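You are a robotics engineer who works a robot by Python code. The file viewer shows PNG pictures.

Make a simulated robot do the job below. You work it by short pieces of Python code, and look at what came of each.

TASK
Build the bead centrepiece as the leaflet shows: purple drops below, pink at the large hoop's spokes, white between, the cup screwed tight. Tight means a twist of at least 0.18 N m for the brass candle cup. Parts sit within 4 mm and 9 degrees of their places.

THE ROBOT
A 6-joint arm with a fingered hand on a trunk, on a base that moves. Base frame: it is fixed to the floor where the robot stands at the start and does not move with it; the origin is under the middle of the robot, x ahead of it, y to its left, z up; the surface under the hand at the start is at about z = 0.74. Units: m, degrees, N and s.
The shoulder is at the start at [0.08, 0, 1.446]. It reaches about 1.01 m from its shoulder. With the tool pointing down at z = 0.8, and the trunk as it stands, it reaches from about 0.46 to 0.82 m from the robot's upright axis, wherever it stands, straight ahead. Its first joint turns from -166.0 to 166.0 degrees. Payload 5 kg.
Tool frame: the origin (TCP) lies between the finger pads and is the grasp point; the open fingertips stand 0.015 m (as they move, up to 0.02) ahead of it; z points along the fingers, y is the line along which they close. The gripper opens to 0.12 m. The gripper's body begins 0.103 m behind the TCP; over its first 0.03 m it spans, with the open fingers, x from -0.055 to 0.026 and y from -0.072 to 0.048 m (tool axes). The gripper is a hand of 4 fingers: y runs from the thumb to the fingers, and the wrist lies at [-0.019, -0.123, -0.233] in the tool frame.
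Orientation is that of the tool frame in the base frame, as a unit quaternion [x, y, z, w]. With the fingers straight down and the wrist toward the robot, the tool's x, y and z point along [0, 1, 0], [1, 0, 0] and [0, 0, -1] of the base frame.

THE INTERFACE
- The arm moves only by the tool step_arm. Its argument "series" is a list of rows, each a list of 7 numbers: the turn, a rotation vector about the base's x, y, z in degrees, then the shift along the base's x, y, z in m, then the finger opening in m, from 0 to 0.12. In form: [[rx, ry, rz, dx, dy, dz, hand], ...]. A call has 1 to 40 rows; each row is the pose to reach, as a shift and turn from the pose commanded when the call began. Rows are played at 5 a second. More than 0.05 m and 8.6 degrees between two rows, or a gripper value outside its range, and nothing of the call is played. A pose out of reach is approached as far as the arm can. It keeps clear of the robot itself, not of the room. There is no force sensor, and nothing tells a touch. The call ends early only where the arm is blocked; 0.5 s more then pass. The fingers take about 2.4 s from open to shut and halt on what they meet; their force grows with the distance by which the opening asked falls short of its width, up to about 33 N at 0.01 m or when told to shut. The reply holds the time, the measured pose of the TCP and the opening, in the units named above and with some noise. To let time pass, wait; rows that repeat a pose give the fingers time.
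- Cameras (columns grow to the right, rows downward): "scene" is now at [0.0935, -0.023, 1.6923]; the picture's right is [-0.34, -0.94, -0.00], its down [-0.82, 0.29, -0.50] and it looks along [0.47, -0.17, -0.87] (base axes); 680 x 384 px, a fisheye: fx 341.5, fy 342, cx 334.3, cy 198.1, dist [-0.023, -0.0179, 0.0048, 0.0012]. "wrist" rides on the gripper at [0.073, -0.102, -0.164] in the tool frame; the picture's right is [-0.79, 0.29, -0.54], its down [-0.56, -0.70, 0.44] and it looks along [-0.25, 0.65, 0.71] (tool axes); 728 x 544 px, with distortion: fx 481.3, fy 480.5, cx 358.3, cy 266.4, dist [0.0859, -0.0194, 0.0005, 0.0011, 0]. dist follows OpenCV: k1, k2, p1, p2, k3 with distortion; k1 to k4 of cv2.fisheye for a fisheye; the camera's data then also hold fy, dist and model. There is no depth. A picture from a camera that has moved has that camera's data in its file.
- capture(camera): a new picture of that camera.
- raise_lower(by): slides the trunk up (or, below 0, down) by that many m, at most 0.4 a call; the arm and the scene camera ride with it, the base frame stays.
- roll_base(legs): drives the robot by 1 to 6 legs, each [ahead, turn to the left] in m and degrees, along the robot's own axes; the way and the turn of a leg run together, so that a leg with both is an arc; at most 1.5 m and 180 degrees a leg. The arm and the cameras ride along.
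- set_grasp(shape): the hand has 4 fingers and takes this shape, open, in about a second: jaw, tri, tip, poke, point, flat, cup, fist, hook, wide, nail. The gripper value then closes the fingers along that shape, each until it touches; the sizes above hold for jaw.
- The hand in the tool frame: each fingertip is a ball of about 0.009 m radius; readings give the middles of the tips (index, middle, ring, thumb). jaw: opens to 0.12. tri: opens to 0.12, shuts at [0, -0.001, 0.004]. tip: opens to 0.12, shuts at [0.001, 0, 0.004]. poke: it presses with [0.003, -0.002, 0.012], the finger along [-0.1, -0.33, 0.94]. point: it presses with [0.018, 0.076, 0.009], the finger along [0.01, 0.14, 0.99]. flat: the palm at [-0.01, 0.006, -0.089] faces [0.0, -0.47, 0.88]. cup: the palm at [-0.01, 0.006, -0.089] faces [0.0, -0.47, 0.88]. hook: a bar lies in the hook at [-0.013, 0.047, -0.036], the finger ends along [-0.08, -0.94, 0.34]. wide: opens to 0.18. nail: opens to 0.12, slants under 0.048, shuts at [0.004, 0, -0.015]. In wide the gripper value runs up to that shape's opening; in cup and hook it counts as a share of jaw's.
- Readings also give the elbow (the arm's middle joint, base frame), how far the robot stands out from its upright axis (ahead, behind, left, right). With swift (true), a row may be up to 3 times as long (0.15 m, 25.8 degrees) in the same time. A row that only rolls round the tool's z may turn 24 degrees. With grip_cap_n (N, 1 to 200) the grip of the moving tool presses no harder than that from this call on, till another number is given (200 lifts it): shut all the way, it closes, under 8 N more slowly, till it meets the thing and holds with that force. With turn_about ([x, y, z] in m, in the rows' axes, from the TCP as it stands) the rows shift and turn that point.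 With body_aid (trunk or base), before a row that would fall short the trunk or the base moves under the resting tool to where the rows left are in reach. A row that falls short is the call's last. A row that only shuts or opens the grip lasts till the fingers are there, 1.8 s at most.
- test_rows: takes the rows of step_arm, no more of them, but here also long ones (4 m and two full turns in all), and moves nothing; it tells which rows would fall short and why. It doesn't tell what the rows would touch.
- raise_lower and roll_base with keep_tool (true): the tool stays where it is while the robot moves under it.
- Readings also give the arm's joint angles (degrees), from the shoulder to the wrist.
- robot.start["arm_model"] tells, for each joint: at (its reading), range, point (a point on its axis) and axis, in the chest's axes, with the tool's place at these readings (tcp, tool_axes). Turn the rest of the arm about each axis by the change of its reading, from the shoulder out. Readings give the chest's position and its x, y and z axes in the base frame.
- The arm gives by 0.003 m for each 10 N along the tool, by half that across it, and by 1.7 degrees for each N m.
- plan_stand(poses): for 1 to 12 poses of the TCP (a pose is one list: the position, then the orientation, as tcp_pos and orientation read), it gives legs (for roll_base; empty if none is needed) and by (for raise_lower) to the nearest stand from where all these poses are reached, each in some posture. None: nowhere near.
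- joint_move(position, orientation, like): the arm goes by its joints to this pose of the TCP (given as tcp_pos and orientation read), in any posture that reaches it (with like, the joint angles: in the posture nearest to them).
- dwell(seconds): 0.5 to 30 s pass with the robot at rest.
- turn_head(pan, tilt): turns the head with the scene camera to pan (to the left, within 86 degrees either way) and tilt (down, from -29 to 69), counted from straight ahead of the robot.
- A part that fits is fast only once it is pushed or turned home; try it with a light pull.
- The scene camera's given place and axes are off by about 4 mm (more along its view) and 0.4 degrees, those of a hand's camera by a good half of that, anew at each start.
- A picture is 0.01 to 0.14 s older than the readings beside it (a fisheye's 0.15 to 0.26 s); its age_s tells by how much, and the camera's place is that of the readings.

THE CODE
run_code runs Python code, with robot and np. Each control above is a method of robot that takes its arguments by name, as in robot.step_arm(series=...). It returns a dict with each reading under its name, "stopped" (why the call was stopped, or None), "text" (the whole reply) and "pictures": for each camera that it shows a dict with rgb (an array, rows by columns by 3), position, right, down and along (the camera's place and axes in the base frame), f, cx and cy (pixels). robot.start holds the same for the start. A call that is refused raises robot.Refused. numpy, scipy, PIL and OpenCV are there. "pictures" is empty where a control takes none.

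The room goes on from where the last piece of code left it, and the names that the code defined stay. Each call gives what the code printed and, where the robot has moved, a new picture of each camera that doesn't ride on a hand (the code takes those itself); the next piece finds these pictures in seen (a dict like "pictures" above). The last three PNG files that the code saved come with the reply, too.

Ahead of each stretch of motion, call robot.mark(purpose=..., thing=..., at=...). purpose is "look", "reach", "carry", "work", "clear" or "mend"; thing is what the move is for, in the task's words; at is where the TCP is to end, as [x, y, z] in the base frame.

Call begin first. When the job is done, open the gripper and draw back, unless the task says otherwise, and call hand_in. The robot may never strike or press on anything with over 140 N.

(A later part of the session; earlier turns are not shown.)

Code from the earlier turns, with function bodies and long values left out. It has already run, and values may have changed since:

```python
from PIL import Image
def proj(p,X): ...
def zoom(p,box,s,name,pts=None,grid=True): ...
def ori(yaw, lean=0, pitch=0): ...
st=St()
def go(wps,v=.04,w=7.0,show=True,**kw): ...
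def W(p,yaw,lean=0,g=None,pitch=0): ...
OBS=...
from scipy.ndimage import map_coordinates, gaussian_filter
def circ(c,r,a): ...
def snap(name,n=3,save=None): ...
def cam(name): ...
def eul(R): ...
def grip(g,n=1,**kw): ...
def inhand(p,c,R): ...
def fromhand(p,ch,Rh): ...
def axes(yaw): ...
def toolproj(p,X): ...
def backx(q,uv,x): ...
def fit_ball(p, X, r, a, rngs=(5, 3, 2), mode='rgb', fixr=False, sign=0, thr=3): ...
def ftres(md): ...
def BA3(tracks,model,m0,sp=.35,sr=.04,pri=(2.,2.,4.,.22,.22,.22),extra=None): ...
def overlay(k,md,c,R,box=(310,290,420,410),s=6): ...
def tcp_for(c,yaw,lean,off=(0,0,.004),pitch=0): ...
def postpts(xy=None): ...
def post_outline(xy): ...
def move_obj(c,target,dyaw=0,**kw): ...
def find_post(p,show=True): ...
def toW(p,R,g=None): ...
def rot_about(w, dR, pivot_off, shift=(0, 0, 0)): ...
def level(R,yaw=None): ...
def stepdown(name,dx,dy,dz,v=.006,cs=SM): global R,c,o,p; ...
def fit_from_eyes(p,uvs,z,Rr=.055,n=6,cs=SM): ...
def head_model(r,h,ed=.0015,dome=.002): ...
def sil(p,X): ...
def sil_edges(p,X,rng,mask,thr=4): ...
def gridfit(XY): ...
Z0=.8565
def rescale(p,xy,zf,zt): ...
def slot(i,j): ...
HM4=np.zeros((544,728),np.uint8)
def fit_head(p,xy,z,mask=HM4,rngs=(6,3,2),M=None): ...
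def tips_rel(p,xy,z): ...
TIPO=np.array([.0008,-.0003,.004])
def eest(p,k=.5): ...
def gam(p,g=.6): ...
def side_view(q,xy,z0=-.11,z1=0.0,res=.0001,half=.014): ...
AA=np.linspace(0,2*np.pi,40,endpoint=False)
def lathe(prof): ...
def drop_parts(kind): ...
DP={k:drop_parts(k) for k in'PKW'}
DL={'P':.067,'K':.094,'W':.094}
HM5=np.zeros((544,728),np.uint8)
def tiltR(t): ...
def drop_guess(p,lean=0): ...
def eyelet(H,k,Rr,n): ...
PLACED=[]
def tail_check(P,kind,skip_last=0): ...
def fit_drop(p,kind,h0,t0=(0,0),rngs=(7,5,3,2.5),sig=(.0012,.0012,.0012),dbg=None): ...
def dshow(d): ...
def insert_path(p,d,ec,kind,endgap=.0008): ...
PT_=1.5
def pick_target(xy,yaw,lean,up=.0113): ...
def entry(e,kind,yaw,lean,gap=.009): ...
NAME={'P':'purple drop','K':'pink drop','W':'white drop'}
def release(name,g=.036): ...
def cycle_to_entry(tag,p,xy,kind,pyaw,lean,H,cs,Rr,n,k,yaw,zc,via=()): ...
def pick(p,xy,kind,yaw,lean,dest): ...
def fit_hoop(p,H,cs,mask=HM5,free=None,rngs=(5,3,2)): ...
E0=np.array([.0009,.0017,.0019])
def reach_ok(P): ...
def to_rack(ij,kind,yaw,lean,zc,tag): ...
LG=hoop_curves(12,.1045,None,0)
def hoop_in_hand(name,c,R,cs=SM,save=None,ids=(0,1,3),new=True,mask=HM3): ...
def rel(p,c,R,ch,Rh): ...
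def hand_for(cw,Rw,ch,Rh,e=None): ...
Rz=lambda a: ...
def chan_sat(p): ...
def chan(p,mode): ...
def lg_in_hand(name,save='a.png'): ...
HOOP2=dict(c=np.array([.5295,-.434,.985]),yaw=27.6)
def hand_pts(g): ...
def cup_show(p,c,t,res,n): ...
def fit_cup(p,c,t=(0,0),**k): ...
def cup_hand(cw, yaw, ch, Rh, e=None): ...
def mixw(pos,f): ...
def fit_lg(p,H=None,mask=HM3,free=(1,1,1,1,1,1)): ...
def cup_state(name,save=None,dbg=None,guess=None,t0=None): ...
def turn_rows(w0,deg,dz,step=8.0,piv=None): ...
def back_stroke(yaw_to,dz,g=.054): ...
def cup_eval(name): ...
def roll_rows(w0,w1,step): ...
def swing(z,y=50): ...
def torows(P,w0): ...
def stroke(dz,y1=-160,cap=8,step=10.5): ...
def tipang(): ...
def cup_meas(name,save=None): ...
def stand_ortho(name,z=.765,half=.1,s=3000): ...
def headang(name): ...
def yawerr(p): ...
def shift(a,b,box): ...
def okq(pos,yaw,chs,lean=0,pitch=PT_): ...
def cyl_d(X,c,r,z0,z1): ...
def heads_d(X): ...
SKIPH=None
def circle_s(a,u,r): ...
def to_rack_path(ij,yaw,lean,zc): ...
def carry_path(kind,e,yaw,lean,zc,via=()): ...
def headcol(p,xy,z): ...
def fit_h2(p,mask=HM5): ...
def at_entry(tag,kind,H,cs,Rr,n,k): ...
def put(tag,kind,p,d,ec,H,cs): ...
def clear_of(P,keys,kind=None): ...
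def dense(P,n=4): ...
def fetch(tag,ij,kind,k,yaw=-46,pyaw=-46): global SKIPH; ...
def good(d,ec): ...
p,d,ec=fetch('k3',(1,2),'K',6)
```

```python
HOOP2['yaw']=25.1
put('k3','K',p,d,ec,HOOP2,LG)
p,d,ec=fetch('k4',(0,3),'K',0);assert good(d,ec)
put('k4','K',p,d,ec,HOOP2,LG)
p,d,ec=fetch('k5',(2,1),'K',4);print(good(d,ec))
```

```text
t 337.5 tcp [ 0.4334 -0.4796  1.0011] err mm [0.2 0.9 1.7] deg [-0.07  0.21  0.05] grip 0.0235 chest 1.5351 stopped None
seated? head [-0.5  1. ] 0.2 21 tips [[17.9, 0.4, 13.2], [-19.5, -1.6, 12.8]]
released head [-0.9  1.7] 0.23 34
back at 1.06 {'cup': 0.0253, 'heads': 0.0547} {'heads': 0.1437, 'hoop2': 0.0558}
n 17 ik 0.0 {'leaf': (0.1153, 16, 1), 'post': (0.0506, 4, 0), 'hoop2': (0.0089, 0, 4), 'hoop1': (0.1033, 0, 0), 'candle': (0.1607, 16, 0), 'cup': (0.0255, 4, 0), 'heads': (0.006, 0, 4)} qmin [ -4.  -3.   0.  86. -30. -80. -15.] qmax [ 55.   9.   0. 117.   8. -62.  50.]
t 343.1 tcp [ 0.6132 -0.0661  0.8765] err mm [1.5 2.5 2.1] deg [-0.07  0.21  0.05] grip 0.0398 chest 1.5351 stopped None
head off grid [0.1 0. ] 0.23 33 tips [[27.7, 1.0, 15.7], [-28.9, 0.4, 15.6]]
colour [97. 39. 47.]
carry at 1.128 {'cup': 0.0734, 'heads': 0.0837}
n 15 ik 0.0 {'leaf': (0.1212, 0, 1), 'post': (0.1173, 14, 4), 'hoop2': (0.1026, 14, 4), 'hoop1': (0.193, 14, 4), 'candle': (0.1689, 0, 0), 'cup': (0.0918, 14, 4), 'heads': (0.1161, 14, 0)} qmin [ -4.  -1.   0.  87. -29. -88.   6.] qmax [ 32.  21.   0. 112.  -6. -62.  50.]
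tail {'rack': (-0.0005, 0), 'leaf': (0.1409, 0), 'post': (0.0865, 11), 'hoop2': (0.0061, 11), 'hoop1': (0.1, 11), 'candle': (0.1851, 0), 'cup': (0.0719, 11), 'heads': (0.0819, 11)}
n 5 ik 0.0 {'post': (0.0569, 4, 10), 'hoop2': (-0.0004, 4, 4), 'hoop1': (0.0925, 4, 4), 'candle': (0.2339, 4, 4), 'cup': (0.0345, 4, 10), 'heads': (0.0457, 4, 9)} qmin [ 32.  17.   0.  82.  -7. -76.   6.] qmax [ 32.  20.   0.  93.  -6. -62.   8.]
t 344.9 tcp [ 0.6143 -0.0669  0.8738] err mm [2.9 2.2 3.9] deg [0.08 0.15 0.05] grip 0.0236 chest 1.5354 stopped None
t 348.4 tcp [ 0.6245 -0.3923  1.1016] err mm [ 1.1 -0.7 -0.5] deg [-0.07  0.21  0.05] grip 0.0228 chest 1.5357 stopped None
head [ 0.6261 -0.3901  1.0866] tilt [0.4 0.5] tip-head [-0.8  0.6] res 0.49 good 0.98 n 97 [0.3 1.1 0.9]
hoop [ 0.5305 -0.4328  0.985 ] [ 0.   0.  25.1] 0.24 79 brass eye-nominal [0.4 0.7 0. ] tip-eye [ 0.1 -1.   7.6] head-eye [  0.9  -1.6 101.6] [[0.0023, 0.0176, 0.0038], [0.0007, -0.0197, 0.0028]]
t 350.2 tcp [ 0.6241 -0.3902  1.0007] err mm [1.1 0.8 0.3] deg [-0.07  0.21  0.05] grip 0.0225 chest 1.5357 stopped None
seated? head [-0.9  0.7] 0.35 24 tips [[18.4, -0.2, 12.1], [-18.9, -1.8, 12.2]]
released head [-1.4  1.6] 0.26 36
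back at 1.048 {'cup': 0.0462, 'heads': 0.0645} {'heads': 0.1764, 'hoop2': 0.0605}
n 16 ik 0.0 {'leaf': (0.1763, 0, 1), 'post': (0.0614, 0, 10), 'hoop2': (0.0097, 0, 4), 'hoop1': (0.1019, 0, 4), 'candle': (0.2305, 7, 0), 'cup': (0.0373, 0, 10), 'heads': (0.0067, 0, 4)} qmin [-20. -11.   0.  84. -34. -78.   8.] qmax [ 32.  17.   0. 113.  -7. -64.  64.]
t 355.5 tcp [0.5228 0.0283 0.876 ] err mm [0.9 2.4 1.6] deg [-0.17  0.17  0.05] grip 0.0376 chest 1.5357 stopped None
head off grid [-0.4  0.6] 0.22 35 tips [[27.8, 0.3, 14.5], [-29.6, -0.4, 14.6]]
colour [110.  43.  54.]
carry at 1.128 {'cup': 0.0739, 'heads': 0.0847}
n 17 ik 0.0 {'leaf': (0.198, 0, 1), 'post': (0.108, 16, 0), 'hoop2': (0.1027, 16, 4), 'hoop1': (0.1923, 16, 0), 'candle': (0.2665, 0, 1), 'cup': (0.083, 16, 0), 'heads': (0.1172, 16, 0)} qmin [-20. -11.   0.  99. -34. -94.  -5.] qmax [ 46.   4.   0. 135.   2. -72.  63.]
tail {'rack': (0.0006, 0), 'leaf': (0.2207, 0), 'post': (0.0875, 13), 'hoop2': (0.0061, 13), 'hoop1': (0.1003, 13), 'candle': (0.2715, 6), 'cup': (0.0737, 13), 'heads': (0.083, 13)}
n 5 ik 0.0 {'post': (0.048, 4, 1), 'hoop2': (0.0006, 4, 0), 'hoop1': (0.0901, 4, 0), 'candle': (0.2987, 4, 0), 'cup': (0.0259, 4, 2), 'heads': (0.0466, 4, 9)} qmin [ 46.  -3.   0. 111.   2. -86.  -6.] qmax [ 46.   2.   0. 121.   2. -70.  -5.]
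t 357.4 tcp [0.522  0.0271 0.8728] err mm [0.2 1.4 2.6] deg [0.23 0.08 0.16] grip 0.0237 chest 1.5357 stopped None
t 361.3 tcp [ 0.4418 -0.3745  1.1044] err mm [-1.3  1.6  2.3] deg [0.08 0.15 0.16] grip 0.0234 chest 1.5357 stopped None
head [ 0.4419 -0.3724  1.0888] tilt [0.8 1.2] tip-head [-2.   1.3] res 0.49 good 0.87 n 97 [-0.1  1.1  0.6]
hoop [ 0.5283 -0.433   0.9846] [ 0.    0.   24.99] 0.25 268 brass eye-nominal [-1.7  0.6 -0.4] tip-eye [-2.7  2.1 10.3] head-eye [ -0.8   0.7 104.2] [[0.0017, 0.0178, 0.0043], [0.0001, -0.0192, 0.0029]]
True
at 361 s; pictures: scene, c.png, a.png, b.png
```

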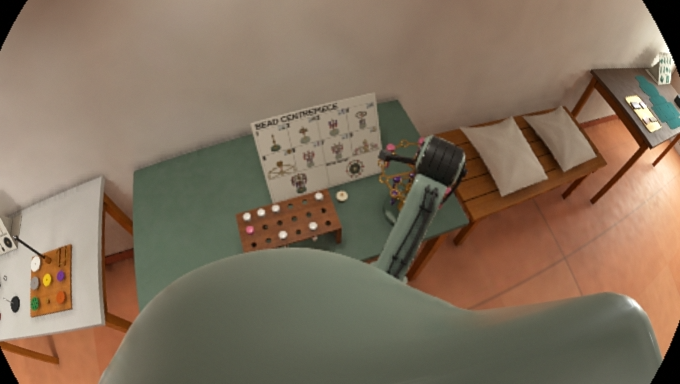

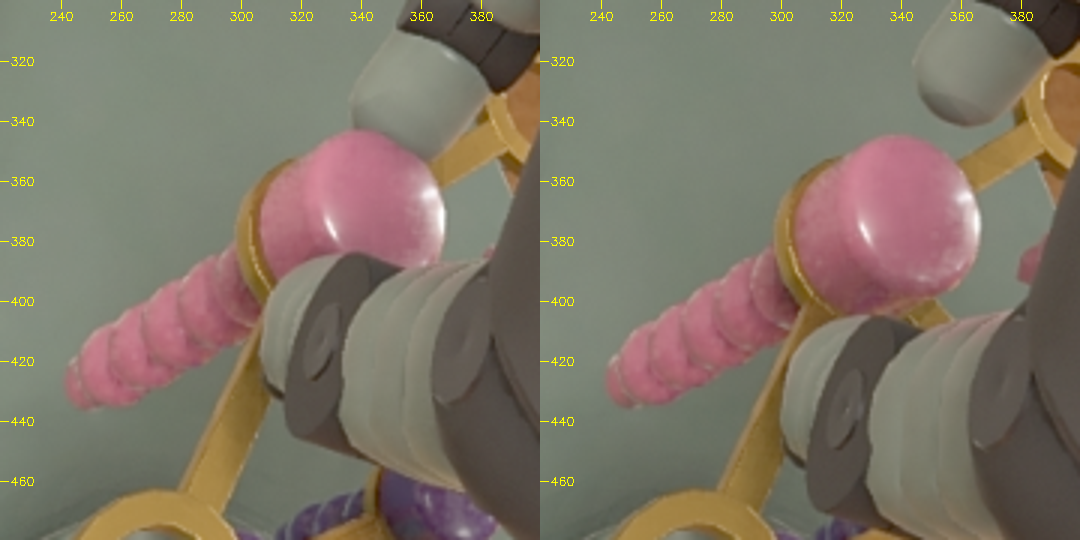

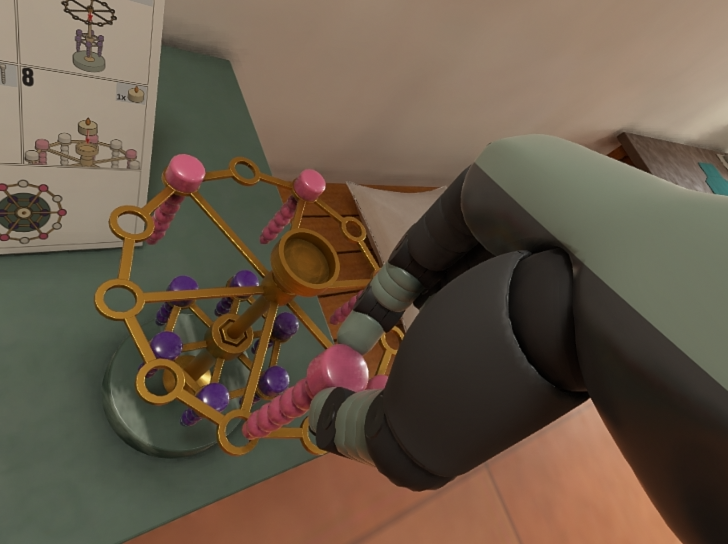

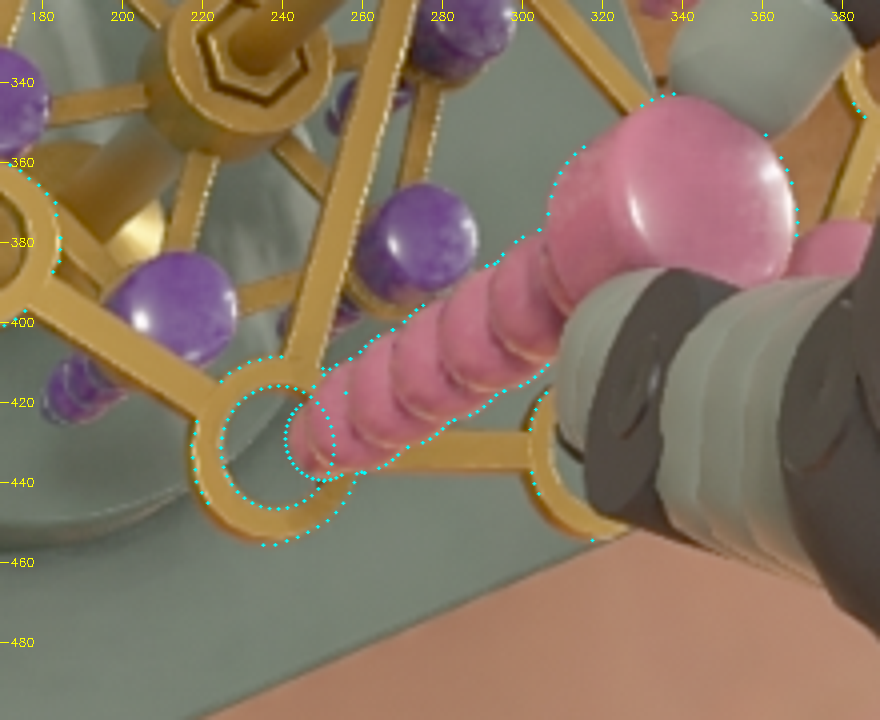

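```python
put('k5','K',p,d,ec,HOOP2,LG)
p,d,ec=fetch('k6',(1,0),'K',2);assert good(d,ec)
put('k6','K',p,d,ec,HOOP2,LG)
SKIPH=None
for k in (1,3,5,7,9,11):
    e=eyelet(HOOP2,k,.1045,12);s=[]
    for y in range(-106,15,10):
        w=W(e+[0,0,.012]-ori(y,0,PT_)@TIPO-E0,y,0,.038,PT_);b=clear_of([w],('heads','cup'));s.append('%d:%.0f/%.0f'%(y,b['heads']*1e3,b['cup']*1e3))
    print(k,' '.join(s))
```

```text
t 363.1 tcp [ 0.4424 -0.3757  1.0011] err mm [-0.2  1.   2.1] deg [0.08 0.15 0.16] grip 0.0234 chest 1.5357 stopped None
seated? head [-0.1 -0.7] 0.25 27 tips [[19.4, -0.4, 13.1], [-17.6, -2.0, 13.6]]
released head [-0.4  0.2] 0.21 31
back at 1.048 {'cup': 0.0287, 'heads': 0.0633} {'heads': 0.1482, 'hoop2': 0.0645}
n 17 ik 0.0 {'leaf': (0.1595, 16, 1), 'post': (0.0453, 0, 1), 'hoop2': (0.0097, 0, 0), 'hoop1': (0.098, 0, 0), 'candle': (0.2538, 8, 0), 'cup': (0.0259, 0, 1), 'heads': (0.0042, 0, 4)} qmin [-24. -11.   0.  88. -35. -81.  -6.] qmax [ 46.  -2.   0. 123.   2. -71.  68.]
t 368.8 tcp [0.5692 0.0737 0.8771] err mm [0.1 2.9 2.7] deg [-0.17  0.17  0.05] grip 0.0405 chest 1.5357 stopped None
head off grid [ 0.6 -0.2] 0.02 40 tips [[27.7, -1.0, 16.7], [-29.6, -0.8, 16.7]]
colour [108.  42.  53.]
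carry at 1.128 {'cup': 0.0734, 'heads': 0.0849}
n 17 ik 0.0 {'leaf': (0.165, 0, 1), 'post': (0.1126, 16, 0), 'hoop2': (0.1026, 16, 4), 'hoop1': (0.193, 16, 0), 'candle': (0.293, 0, 9), 'cup': (0.0872, 16, 0), 'heads': (0.1132, 16, 0)} qmin [-24.  -3.   0.  89. -35. -94.   5.] qmax [ 33.   8.   0. 125.  -6. -73.  67.]
tail {'rack': (-0.0018, 0), 'leaf': (0.1919, 0), 'post': (0.086, 13), 'hoop2': (0.0061, 13), 'hoop1': (0.0998, 13), 'candle': (0.243, 13), 'cup': (0.0716, 13), 'heads': (0.0841, 13)}
n 5 ik 0.0 {'post': (0.048, 4, 9), 'hoop2': (-0.0004, 4, 4), 'hoop1': (0.0915, 4, 0), 'candle': (0.2368, 4, 0), 'cup': (0.0286, 4, 9), 'heads': (0.0453, 4, 1)} qmin [ 33.   2.   0. 104.  -6. -84.   5.] qmax [ 33.   7.   0. 114.  -6. -69.   7.]
t 371.4 tcp [0.5707 0.0731 0.8743] err mm [0.8 2.9 4.9] deg [0.12 0.04 0.05] grip 0.0169 chest 1.5357 stopped None
t 375.3 tcp [ 0.5372 -0.3307  1.1038] err mm [-0.5  1.1  1.7] deg [-0.02  0.1   0.05] grip 0.0166 chest 1.5357 stopped None
head [ 0.5365 -0.3288  1.0873] tilt [0.  0.3] tip-head [-0.5  0. ] res 0.54 good 0.84 n 79 [-2.   1.6 -0.4]
hoop [ 0.5289 -0.4328  0.9839] [ 0.    0.   25.16] 0.25 158 brass eye-nominal [-1.3  0.7 -1.1] tip-eye [-1.7 -0.1  9.4] head-eye [ -1.2  -0.1 103.4] [[0.0013, 0.0154, 0.005], [-0.0009, -0.0223, 0.0017]]
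Traceback (most recent call last):
  File "code136", line 2, in <module>
    p,d,ec=fetch('k6',(1,0),'K',2);assert good(d,ec)
                                          ~~~~^^^^^^
AssertionError
at 375 s; pictures: scene, c.png, a.png, b.png
```

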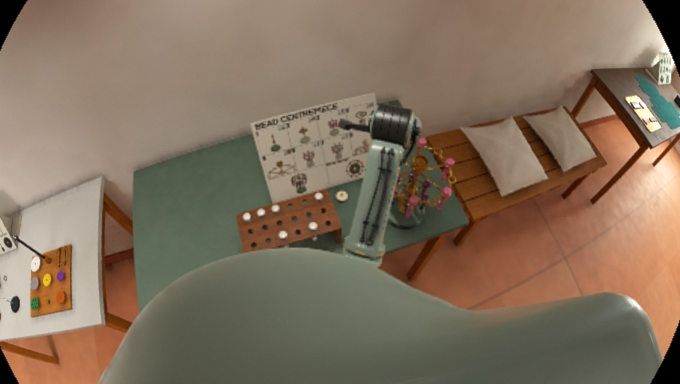

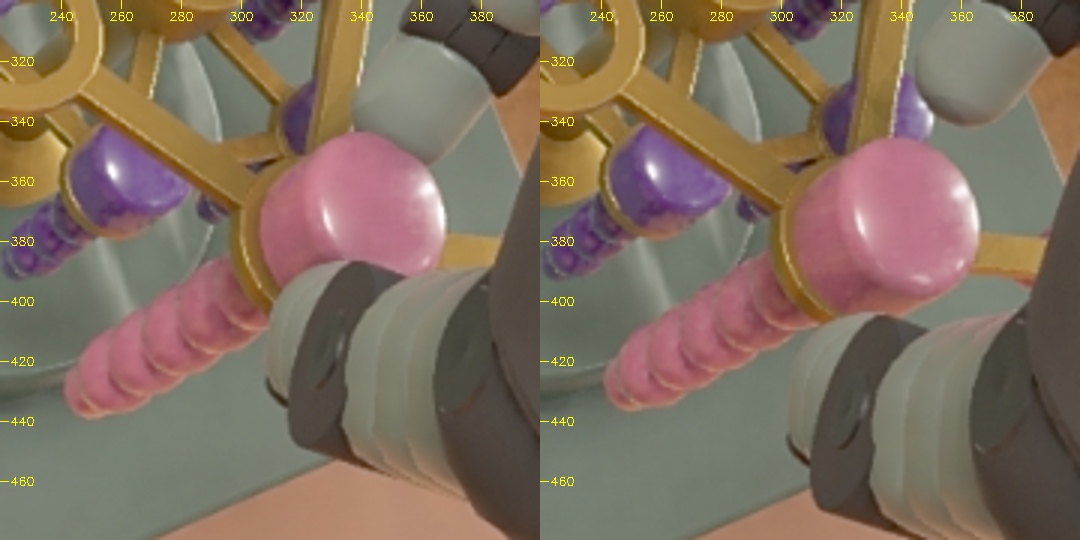

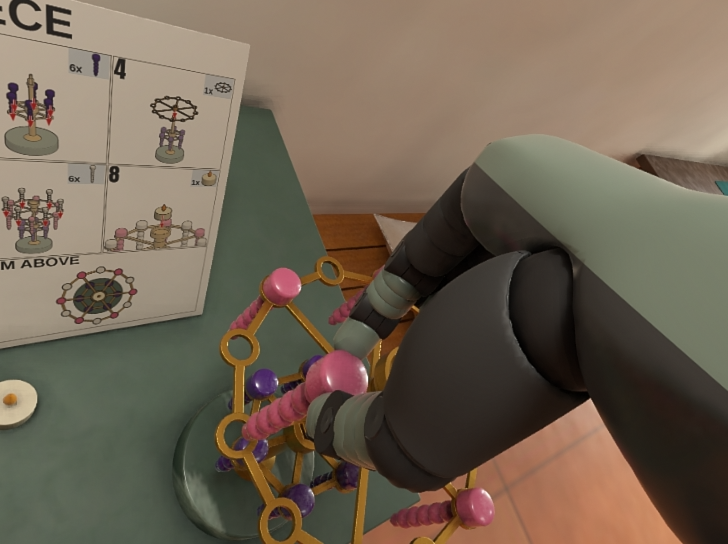

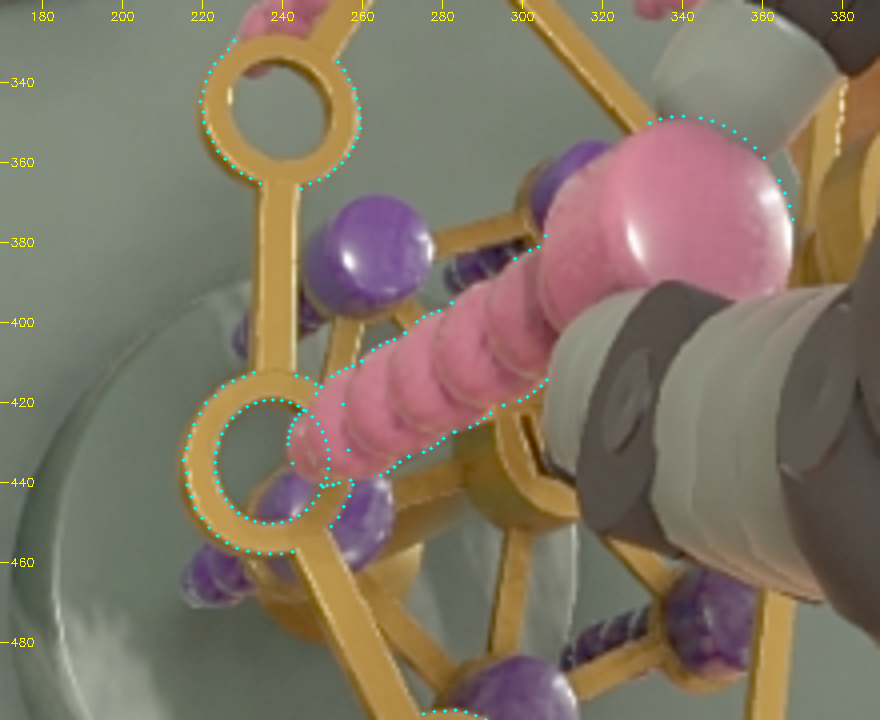

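```python
def good(d,ec):
    o=(d['tip']-ec)*1e3
    return d['res']<.65 and d['good']>.75 and d['n']>50 and np.abs(d['t']).max()<3 and np.linalg.norm(o[:2])<5 and 5<o[2]<13
release.__defaults__=(.040,)
put('k6','K',p,d,ec,HOOP2,LG)
release.__defaults__=(.036,)
SKIPH=None
for k in (1,3,5,7,9,11):
    e=eyelet(HOOP2,k,.1045,12);s=[]
    for y in range(-106,15,10):
        w=W(e+[0,0,.012]-ori(y,0,PT_)@TIPO-E0,y,0,.038,PT_);b=clear_of([w],('heads','cup'));s.append('%d:%.0f/%.0f'%(y,b['heads']*1e3,b['cup']*1e3))
    print(k,' '.join(s))
```

```text
t 377.3 tcp [ 0.5392 -0.3317  1.0016] err mm [0.5 0.5 2. ] deg [-0.02  0.1   0.05] grip 0.0166 chest 1.5357 stopped None
seated? head [-0.1  0.1] 0.25 27 tips [[18.4, 0.9, 13.5], [-19.4, -1.3, 15.9]]
released head [-0.1  0.3] 0.23 31
1 -106:24/32 -96:19/38 -86:14/34 -76:10/30 -66:7/29 -56:5/30 -46:5/33 -36:6/36 -26:7/36 -16:7/36 -6:8/39 4:11/43 14:15/48
3 -106:15/38 -96:19/31 -86:19/27 -76:19/25 -66:20/25 -56:22/28 -46:23/32 -36:18/38 -26:14/34 -16:9/30 -6:6/29 4:4/30 14:4/33
5 -106:6/67 -96:7/74 -86:5/70 -76:5/62 -66:7/53 -56:10/45 -46:14/37 -36:19/31 -26:19/27 -16:19/24 -6:19/25 4:21/28 14:25/32
7 -106:25/28 -96:20/32 -86:16/37 -76:12/43 -66:8/51 -56:6/59 -46:6/67 -36:7/74 -26:5/70 -16:5/62 -6:6/53 4:10/45 14:14/37
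9 -106:14/47 -96:18/41 -86:20/36 -76:24/31 -66:28/28 -56:29/27 -46:24/28 -36:20/32 -26:15/37 -16:11/43 -6:8/51 4:6/59 14:6/67
11 -106:4/33 -96:6/36 -86:6/35 -76:6/36 -66:8/39 -56:10/42 -46:14/48 -36:18/41 -26:20/36 -16:23/31 -6:28/28 4:29/27 14:24/28
at 379 s; pictures: scene, c.png
```

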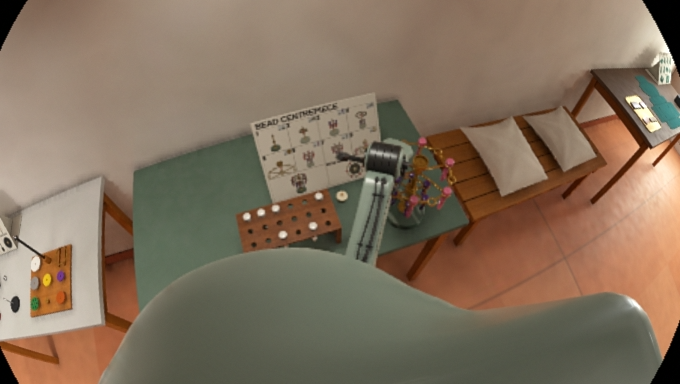

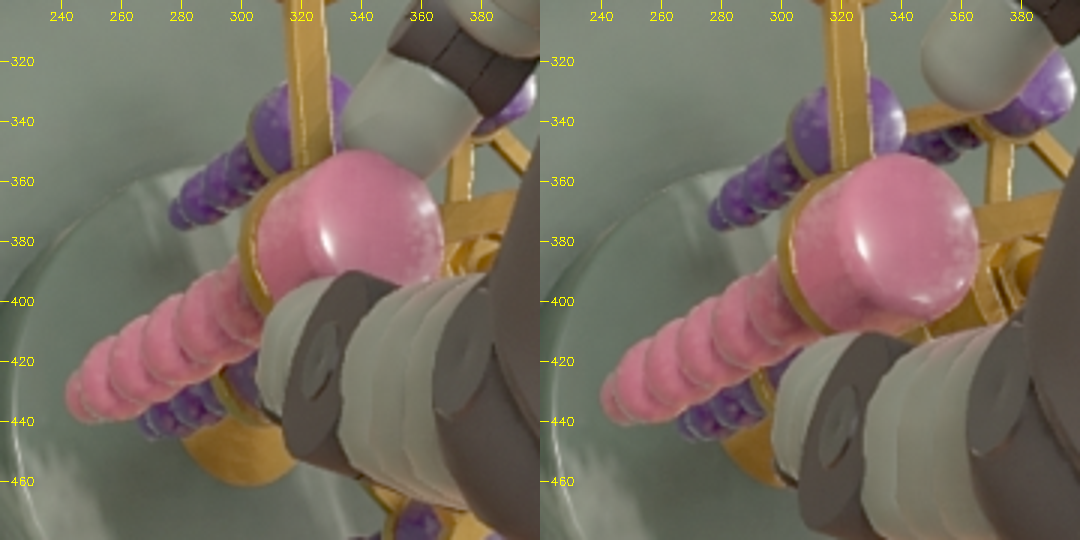

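```python
p,d,ec=fetch('w1',(0,5),'W',9);print(good(d,ec))
```

```text
back at 1.048 {'cup': 0.0381, 'heads': 0.0543} {'heads': 0.0821, 'hoop2': 0.0462}
n 10 ik 0.0 {'leaf': (0.1173, 9, 1), 'post': (0.051, 0, 9), 'hoop2': (0.0101, 0, 4), 'hoop1': (0.1006, 0, 0), 'candle': (0.0966, 9, 0), 'cup': (0.0288, 0, 9), 'heads': (0.0049, 0, 4)} qmin [  8.  -0.   0.  85. -24. -77.   7.] qmax [ 33.   4.   0. 110.  -6. -56.  38.]
t 381.7 tcp [ 0.6105 -0.1593  0.8768] err mm [1.2 1.3 2.4] deg [-0.02  0.1   0.05] grip 0.038 chest 1.5357 stopped None
head off grid [0.9 0.1] 0.03 37 tips [[29.2, -1.4, 16.9], [-28.6, -1.0, 18.6]]
colour [110.  98.  86.]
carry at 1.128 {'cup': 0.0227, 'heads': 0.0285}
n 17 ik 0.0 {'leaf': (0.1219, 0, 1), 'post': (0.1072, 13, 4), 'hoop2': (0.1026, 16, 4), 'hoop1': (0.1634, 0, 11), 'candle': (0.104, 0, 0), 'cup': (0.0842, 16, 4), 'heads': (0.0927, 16, 4)} qmin [  8.   0.   0.  80. -24. -87.  -6.] qmax [ 46.  29.   0. 112.   3. -56.  38.]
tail {'rack': (-0.0043, 0), 'leaf': (0.1405, 0), 'post': (0.0417, 9), 'hoop2': (0.0061, 13), 'hoop1': (0.1009, 13), 'candle': (0.1177, 0), 'cup': (0.0224, 9), 'heads': (0.0288, 8)}
n 5 ik 0.0 {'post': (0.0552, 4, 6), 'hoop2': (-0.0004, 4, 4), 'hoop1': (0.0897, 4, 4), 'candle': (0.3293, 4, 4), 'cup': (0.031, 4, 6), 'heads': (0.0242, 4, 4)} qmin [ 46.  26.   0.  67.   3. -70.  -7.] qmax [ 46.  28.   0.  79.   3. -56.  -6.]
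t 383.5 tcp [ 0.6106 -0.1591  0.8728] err mm [0.9 0.9 3.8] deg [0.08 0.15 0.05] grip 0.0239 chest 1.5358 stopped None
t 387.4 tcp [ 0.5746 -0.5294  1.1033] err mm [1.5 1.1 1.2] deg [-0.02  0.1   0.05] grip 0.0205 chest 1.5362 stopped None
head [ 0.5748 -0.5282  1.0866] tilt [-1.3 -0.3] tip-head [ 0.5 -2.2] res 0.25 good 0.95 n 102 [-0.3  0.8 -0.1]
hoop [ 0.5303 -0.4331  0.985 ] [ 0.   0.  25.1] 0.25 104 brass eye-nominal [0.2 0.4 0. ] tip-eye [ 0.6 -2.7  7.6] head-eye [  0.1  -0.5 101.6] [[0.001, 0.0184, 0.0047], [0.0, -0.0198, 0.0035]]
True
at 387 s; pictures: scene, a.png, b.png
```

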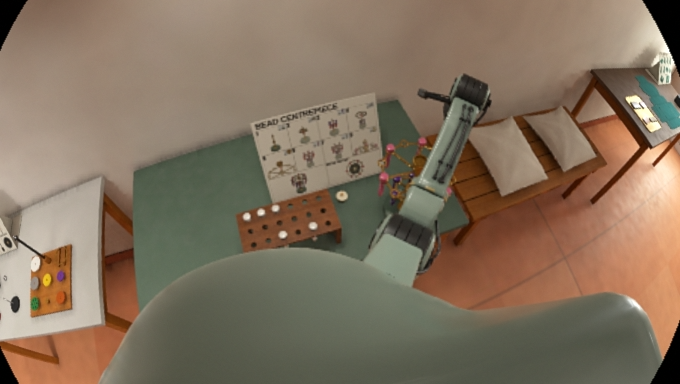

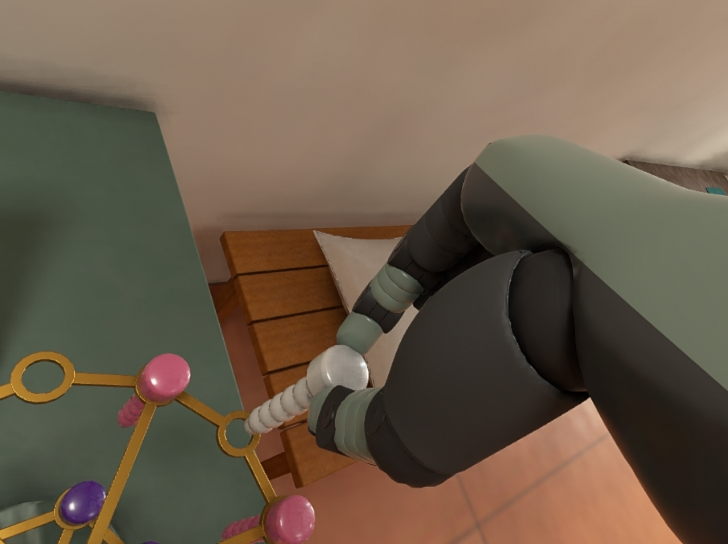

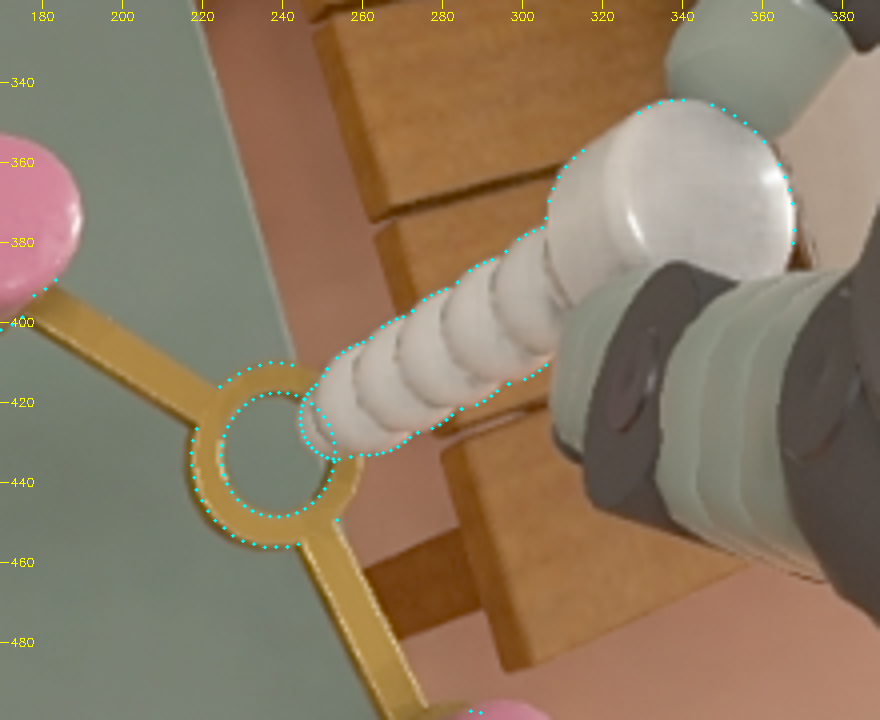

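```python
put('w1','W',p,d,ec,HOOP2,LG)
p,d,ec=fetch('w2',(2,4),'W',7,yaw=-84);print(good(d,ec))
```

```text
t 389.2 tcp [ 0.5745 -0.5294  1.0002] err mm [ 1.2  1.1 -0.7] deg [-0.02  0.1   0.05] grip 0.0188 chest 1.5362 stopped None
seated? head [1.2 0.8] 0.25 25 tips [[19.8, 1.3, 11.5], [-17.6, -1.2, 12.4]]
released head [1.1 1.2] 0.23 37
back at 1.072 {'cup': 0.0278, 'heads': 0.0301} {'heads': 0.0564, 'hoop2': 0.0679}
n 17 ik 0.0 {'leaf': (0.1949, 16, 1), 'post': (0.0479, 3, 4), 'hoop2': (0.0105, 0, 4), 'hoop1': (0.0992, 0, 4), 'candle': (0.1611, 16, 1), 'cup': (0.026, 3, 4), 'heads': (0.0059, 0, 4)} qmin [  3. -13.   0.  69. -26. -81.  -7.] qmax [ 46.  26.   0. 118.   3. -57.  43.]
t 394.5 tcp [ 0.5194 -0.1102  0.8759] err mm [1.  2.  1.5] deg [-0.07  0.21  0.15] grip 0.0363 chest 1.5362 stopped None
head off grid [ 0.4 -0.3] 0.01 39 tips [[27.6, -1.2, 15.3], [-29.0, -1.3, 14.3]]
colour [110.  98.  85.]
carry at 1.128 {'cup': 0.0193, 'heads': 0.0294}
n 17 ik 0.0 {'leaf': (0.2006, 0, 1), 'post': (0.1084, 12, 0), 'hoop2': (0.1026, 16, 4), 'hoop1': (0.1921, 16, 4), 'candle': (0.1686, 0, 1), 'cup': (0.0863, 12, 0), 'heads': (0.0919, 16, 4)} qmin [  3. -13.   0.  96. -26. -95.  19.] qmax [ 45.  20.   0. 128. -18. -60.  42.]
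tail {'rack': (0.0043, 0), 'leaf': (0.2226, 0), 'post': (0.0397, 9), 'hoop2': (0.0061, 13), 'hoop1': (0.1011, 13), 'candle': (0.1926, 0), 'cup': (0.0212, 9), 'heads': (0.0288, 11)}
n 5 ik 0.0 {'post': (0.0634, 4, 6), 'hoop2': (-0.0004, 4, 4), 'hoop1': (0.0906, 4, 4), 'candle': (0.3538, 4, 4), 'cup': (0.0402, 4, 6), 'heads': (0.0199, 4, 4)} qmin [ 45.  15.   0.  84. -22. -82.  28.] qmax [ 45.  19.   0.  95. -21. -69.  33.]
t 396.5 tcp [ 0.5205 -0.1118  0.8745] err mm [1.6 0.6 4.1] deg [ 0.02 -0.    0.05] grip 0.0144 chest 1.5362 stopped None
t 400.4 tcp [ 0.4689 -0.5204  1.1072] err mm [0.3 0.8 5.1] deg [0.1  0.43 0.07] grip 0.0151 chest 1.5362 stopped None
head [ 0.4695 -0.5176  1.09  ] tilt [-0.8  1.6] tip-head [-2.6 -1.3] res 0.49 good 0.72 n 94 [-0.5  2.8 -0.6]
hoop [ 0.5294 -0.4341  0.985 ] [ 0.   0.  25.1] 0.51 70 brass eye-nominal [-0.7 -0.6  0. ] tip-eye [-2.6  0.9 11. ] head-eye [ -0.1   2.2 105. ] [[0.0023, 0.0159, 0.0056], [-0.0002, -0.022, 0.0038]]
False
at 400 s; pictures: scene, c.png, a.png, b.png
```

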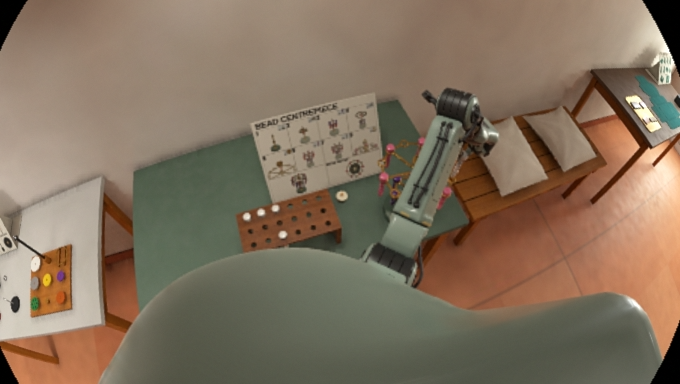

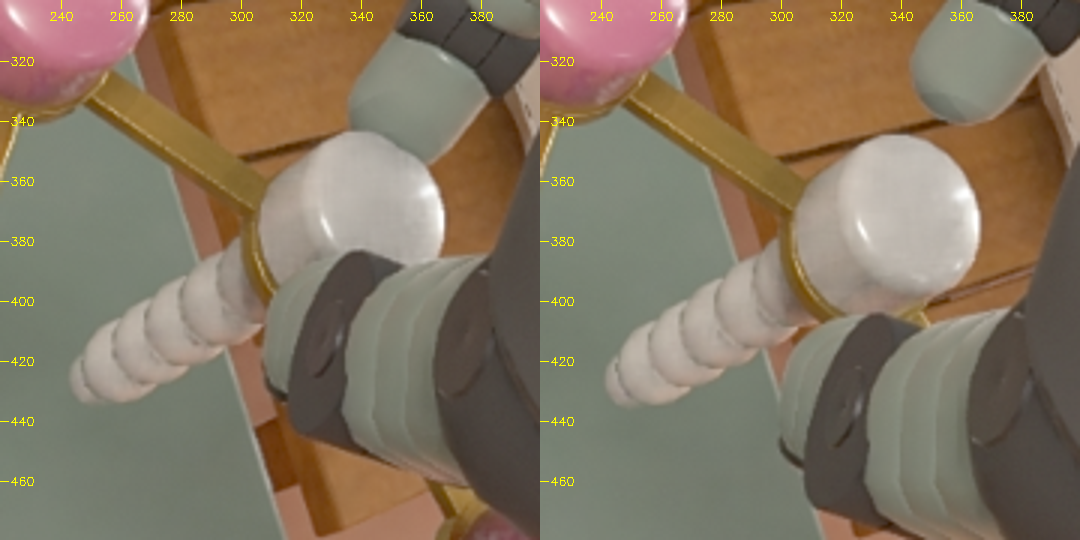

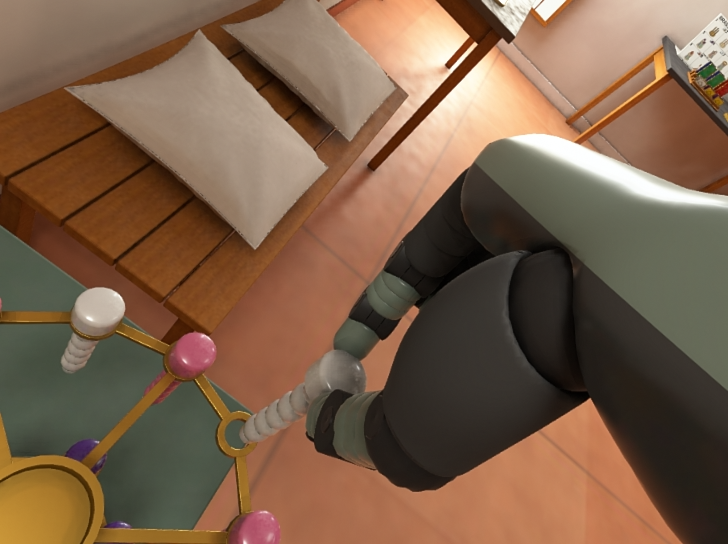

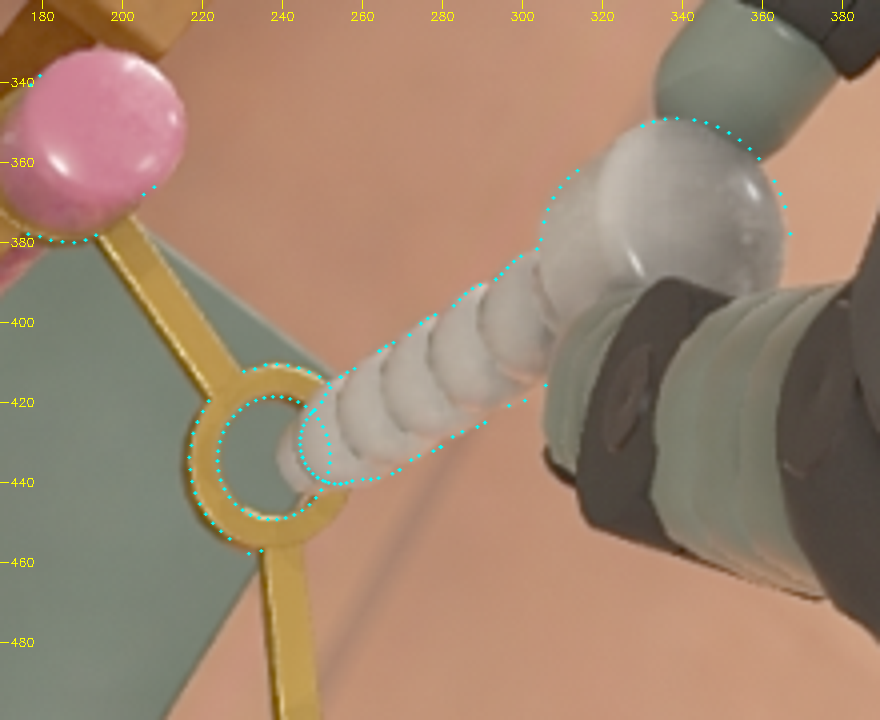

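```python
_chan0=chan
def chan(p,mode):
    if mode=='V':
        if '_V' not in p:
            f=p['rgb'].astype(np.float32);r,g,b=f[...,0],f[...,1],f[...,2];s=r+g+b+20
            # white beads: little red excess (floor, brass, wood), little green excess (table, fingertips)
            a=np.clip((.17-(r-b)/s)*600,-15,45);c=np.clip(((r-g)/s+.035)*900,-15,45)
            p['_V']=gaussian_filter(np.minimum(a,c)*1.5,.7)
        return p['_V']
    return _chan0(p,mode)
DP['V']=DP['W'];DL['V']=DL['W']
def best_drop(p,kind,verbose=False):
    o=[]
    for kk in ((kind,) if kind!='W' else ('W','V')):
        for t0 in ((0,0),(1.2,0),(-1.2,0),(0,1.2),(0,-1.2)):
            ft=p['ft'][[0,3]].mean(0);h0=drop_guess(p)+[0,0,.001]+p['fR']@[0,ft[1]+.0006,0]
            d=fit_drop(p,kk,h0,t0);d['key']=kk;o.append(d)
            if verbose: print(kk,t0,dshow(d))
    return max(o,key=lambda d:d['good']*d['n'])
d=best_drop(p,'W',True);print('best',d['key'],dshow(d),'tip-eye',((d['tip']-ec)*1e3).round(1),'head-eye',((d['h']-ec)*1e3).round(1))
a=zoom(gam(p),(200,330,390,480),4,None,pts=np.r_[d['pts'],proj(p,circ(ec,.00865,AA))])
v=np.repeat(np.clip(chan(p,'V')*2.5+60,0,255).astype(np.uint8)[...,None],3,2)
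Image.fromarray(np.hstack([a,zoom(v,(200,330,390,480),4,None)])).save('b.png')
```

```text
W (0, 0) head [ 0.4698 -0.5169  1.0905] tilt [0.9 0.5] tip-head [-0.8  1.4] res 0.47 good 0.91 n 96
W (1.2, 0) head [ 0.4697 -0.5169  1.0905] tilt [0.9 0.5] tip-head [-0.8  1.4] res 0.48 good 0.92 n 96
W (-1.2, 0) head [ 0.4698 -0.5168  1.0908] tilt [-1.1  1.6] tip-head [-2.6 -1.8] res 0.49 good 0.73 n 94
W (0, 1.2) head [ 0.4698 -0.5169  1.0905] tilt [0.9 0.5] tip-head [-0.8  1.4] res 0.46 good 0.92 n 96
W (0, -1.2) head [ 0.4698 -0.5169  1.0905] tilt [0.8 0.5] tip-head [-0.8  1.4] res 0.42 good 0.9 n 96
V (0, 0) head [ 0.4697 -0.5168  1.0901] tilt [ 0.8 -0. ] tip-head [0.  1.3] res 0.78 good 0.64 n 98
V (1.2, 0) head [ 0.4697 -0.5168  1.0902] tilt [ 0.8 -0. ] tip-head [0.1 1.3] res 0.67 good 0.62 n 100
V (-1.2, 0) head [ 0.4697 -0.5168  1.0902] tilt [-0.3  0.8] tip-head [-1.3 -0.5] res 0.56 good 0.79 n 86
V (0, 1.2) head [ 0.4697 -0.5168  1.0902] tilt [-0.1  0.5] tip-head [-0.8 -0.2] res 0.6 good 0.76 n 86
V (0, -1.2) head [ 0.4697 -0.5168  1.0902] tilt [ 0.8 -0. ] tip-head [0.1 1.3] res 0.66 good 0.64 n 100
best W head [ 0.4697 -0.5169  1.0905] tilt [0.9 0.5] tip-head [-0.8  1.4] res 0.48 good 0.92 n 96 tip-eye [-0.7  4.3 11.5] head-eye [  0.1   2.9 105.5]
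at 400 s; pictures: b.png
```

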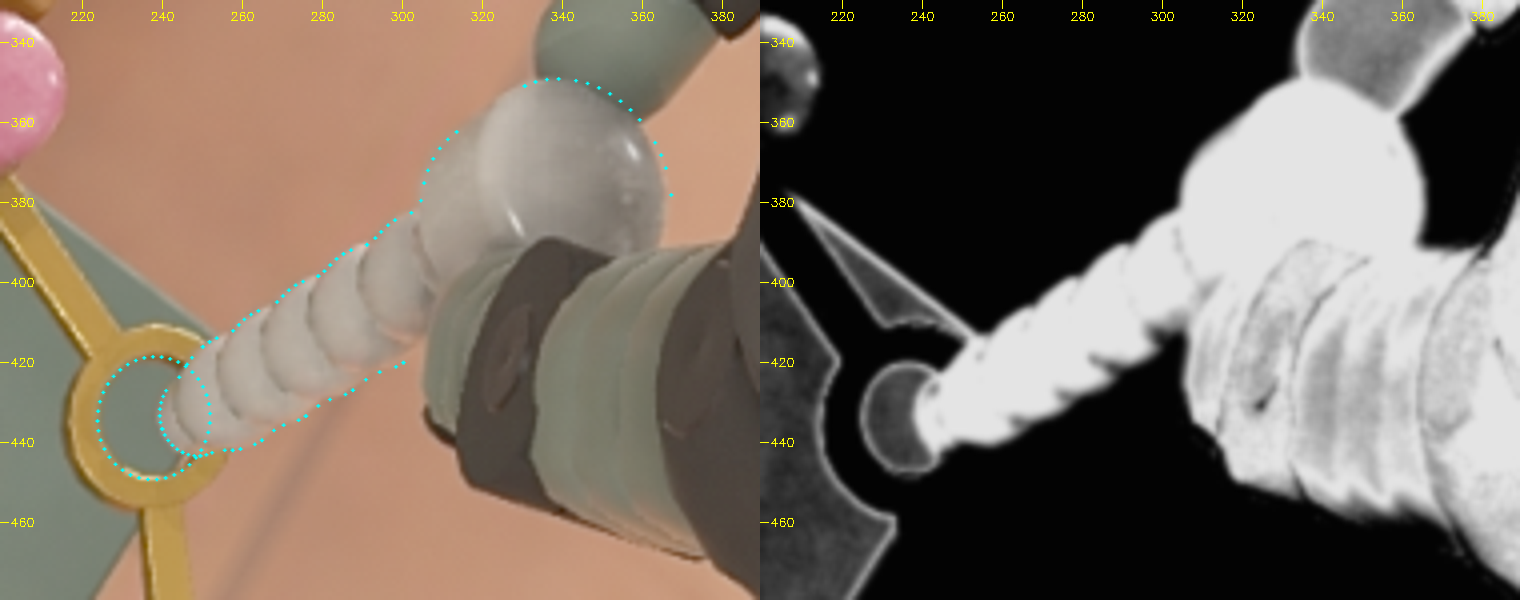

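```python
def at_entry(tag,kind,H,cs,Rr,n,k):
    p=snap(tag+'_en',save='a.png');d=best_drop(p,kind);print(d['key'],dshow(d),((d['h']-drop_guess(p))*1e3).round(1))
    c,R,res,nn,E,m=fit_h2(p);a=2*np.pi*k/n;ec=c+R@[Rr*np.cos(a),Rr*np.sin(a),0]
    print('hoop',c,eul(R),round(res,2),nn,m,'eye-nominal',((ec-eyelet(H,k,Rr,n))*1e3).round(1),'tip-eye',((d['tip']-ec)*1e3).round(1),'head-eye',((d['h']-ec)*1e3).round(1),np.array(st.rd['fingertips'])[[0,3]].tolist())
    zoom(gam(p),(170,320,390,500),4,'b.png',pts=np.r_[d['pts'],proj(p,circ(ec,.00865,AA)),E])
    return p,d,ec
release.__defaults__=(.039,)
put('w2','W',p,d,ec,HOOP2,LG)
p,d,ec=fetch('w3',(0,2),'W',11,yaw=-38);print(good(d,ec))
```

```text
t 402.3 tcp [ 0.4702 -0.5241  1.0015] err mm [1.8 0.5 2.5] deg [ 0.13 -0.14  0.08] grip 0.0152 chest 1.5362 stopped None
seated? head [1.4 0.6] 0.47 24 tips [[20.4, 2.1, 10.7], [-17.8, -0.8, 10.9]]
released head [1.  0.6] 0.3 30
back at 1.06 {'cup': 0.0185, 'heads': 0.0215} {'heads': 0.0418, 'hoop2': 0.0499}
n 19 ik 0.0 {'leaf': (0.1143, 18, 1), 'post': (0.038, 5, 0), 'hoop2': (0.0083, 0, 4), 'hoop1': (0.0983, 0, 4), 'candle': (0.2007, 18, 0), 'cup': (0.0167, 5, 0), 'heads': (0.0027, 0, 4)} qmin [-11.  -2.   0.  85. -32. -82.  24.] qmax [ 45.  17.   0. 113. -19. -64.  56.]
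t 407.9 tcp [ 0.6123 -0.0211  0.8758] err mm [-0.5  1.4  1.4] deg [ 0.08  0.14 -0.21] grip 0.0407 chest 1.5362 stopped None
head off grid [-0.2 -0.6] 0.04 39 tips [[27.1, -0.3, 15.4], [-28.8, -2.0, 15.4]]
colour [106.  94.  82.]
carry at 1.128 {'cup': 0.0728, 'heads': 0.0177}
n 17 ik 0.0 {'leaf': (0.12, 0, 1), 'post': (0.11, 16, 4), 'hoop2': (0.1026, 16, 4), 'hoop1': (0.1917, 16, 4), 'candle': (0.2059, 0, 9), 'cup': (0.0846, 16, 4), 'heads': (0.0929, 16, 4)} qmin [-11.   0.   0.  84. -32. -87.  -6.] qmax [ 38.  27.   0. 112.   2. -65.  56.]
tail {'rack': (0.0038, 0), 'leaf': (0.1414, 0), 'post': (0.0875, 13), 'hoop2': (0.0061, 13), 'hoop1': (0.1003, 13), 'candle': (0.2097, 5), 'cup': (0.0725, 11), 'heads': (0.017, 10)}
n 5 ik 0.0 {'post': (0.0643, 4, 5), 'hoop2': (-0.0004, 4, 4), 'hoop1': (0.0899, 4, 4), 'candle': (0.262, 4, 4), 'cup': (0.0441, 4, 6), 'heads': (0.0163, 4, 9)} qmin [ 38.  23.   0.  72.   2. -72.  -6.] qmax [ 38.  26.   0.  83.   3. -57.  -6.]
t 409.9 tcp [ 0.6154 -0.0208  0.8732] err mm [2.1 2.1 2.9] deg [ 0.3   0.23 -0.21] grip 0.0258 chest 1.5347 stopped None
t 413.8 tcp [ 0.6326 -0.4446  1.1045] err mm [-0.4  0.3  2.4] deg [ 0.25 -0.04 -0.05] grip 0.0254 chest 1.5354 stopped None
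W head [ 0.6336 -0.4439  1.0892] tilt [-0.4 -0.8] tip-head [ 1.4 -0.7] res 0.26 good 0.99 n 95 [ 0.7 -0.   0.5]
hoop [ 0.5287 -0.4328  0.985 ] [ 0.   0.  25.1] 0.24 76 brass eye-nominal [-1.4  0.7  0. ] tip-eye [ 2.2 -2.9 10.2] head-eye [  0.8  -2.2 104.2] [[0.0011, 0.0184, 0.0039], [0.0003, -0.0193, 0.0031]]
True
at 414 s; pictures: scene, c.png, a.png, b.png
```

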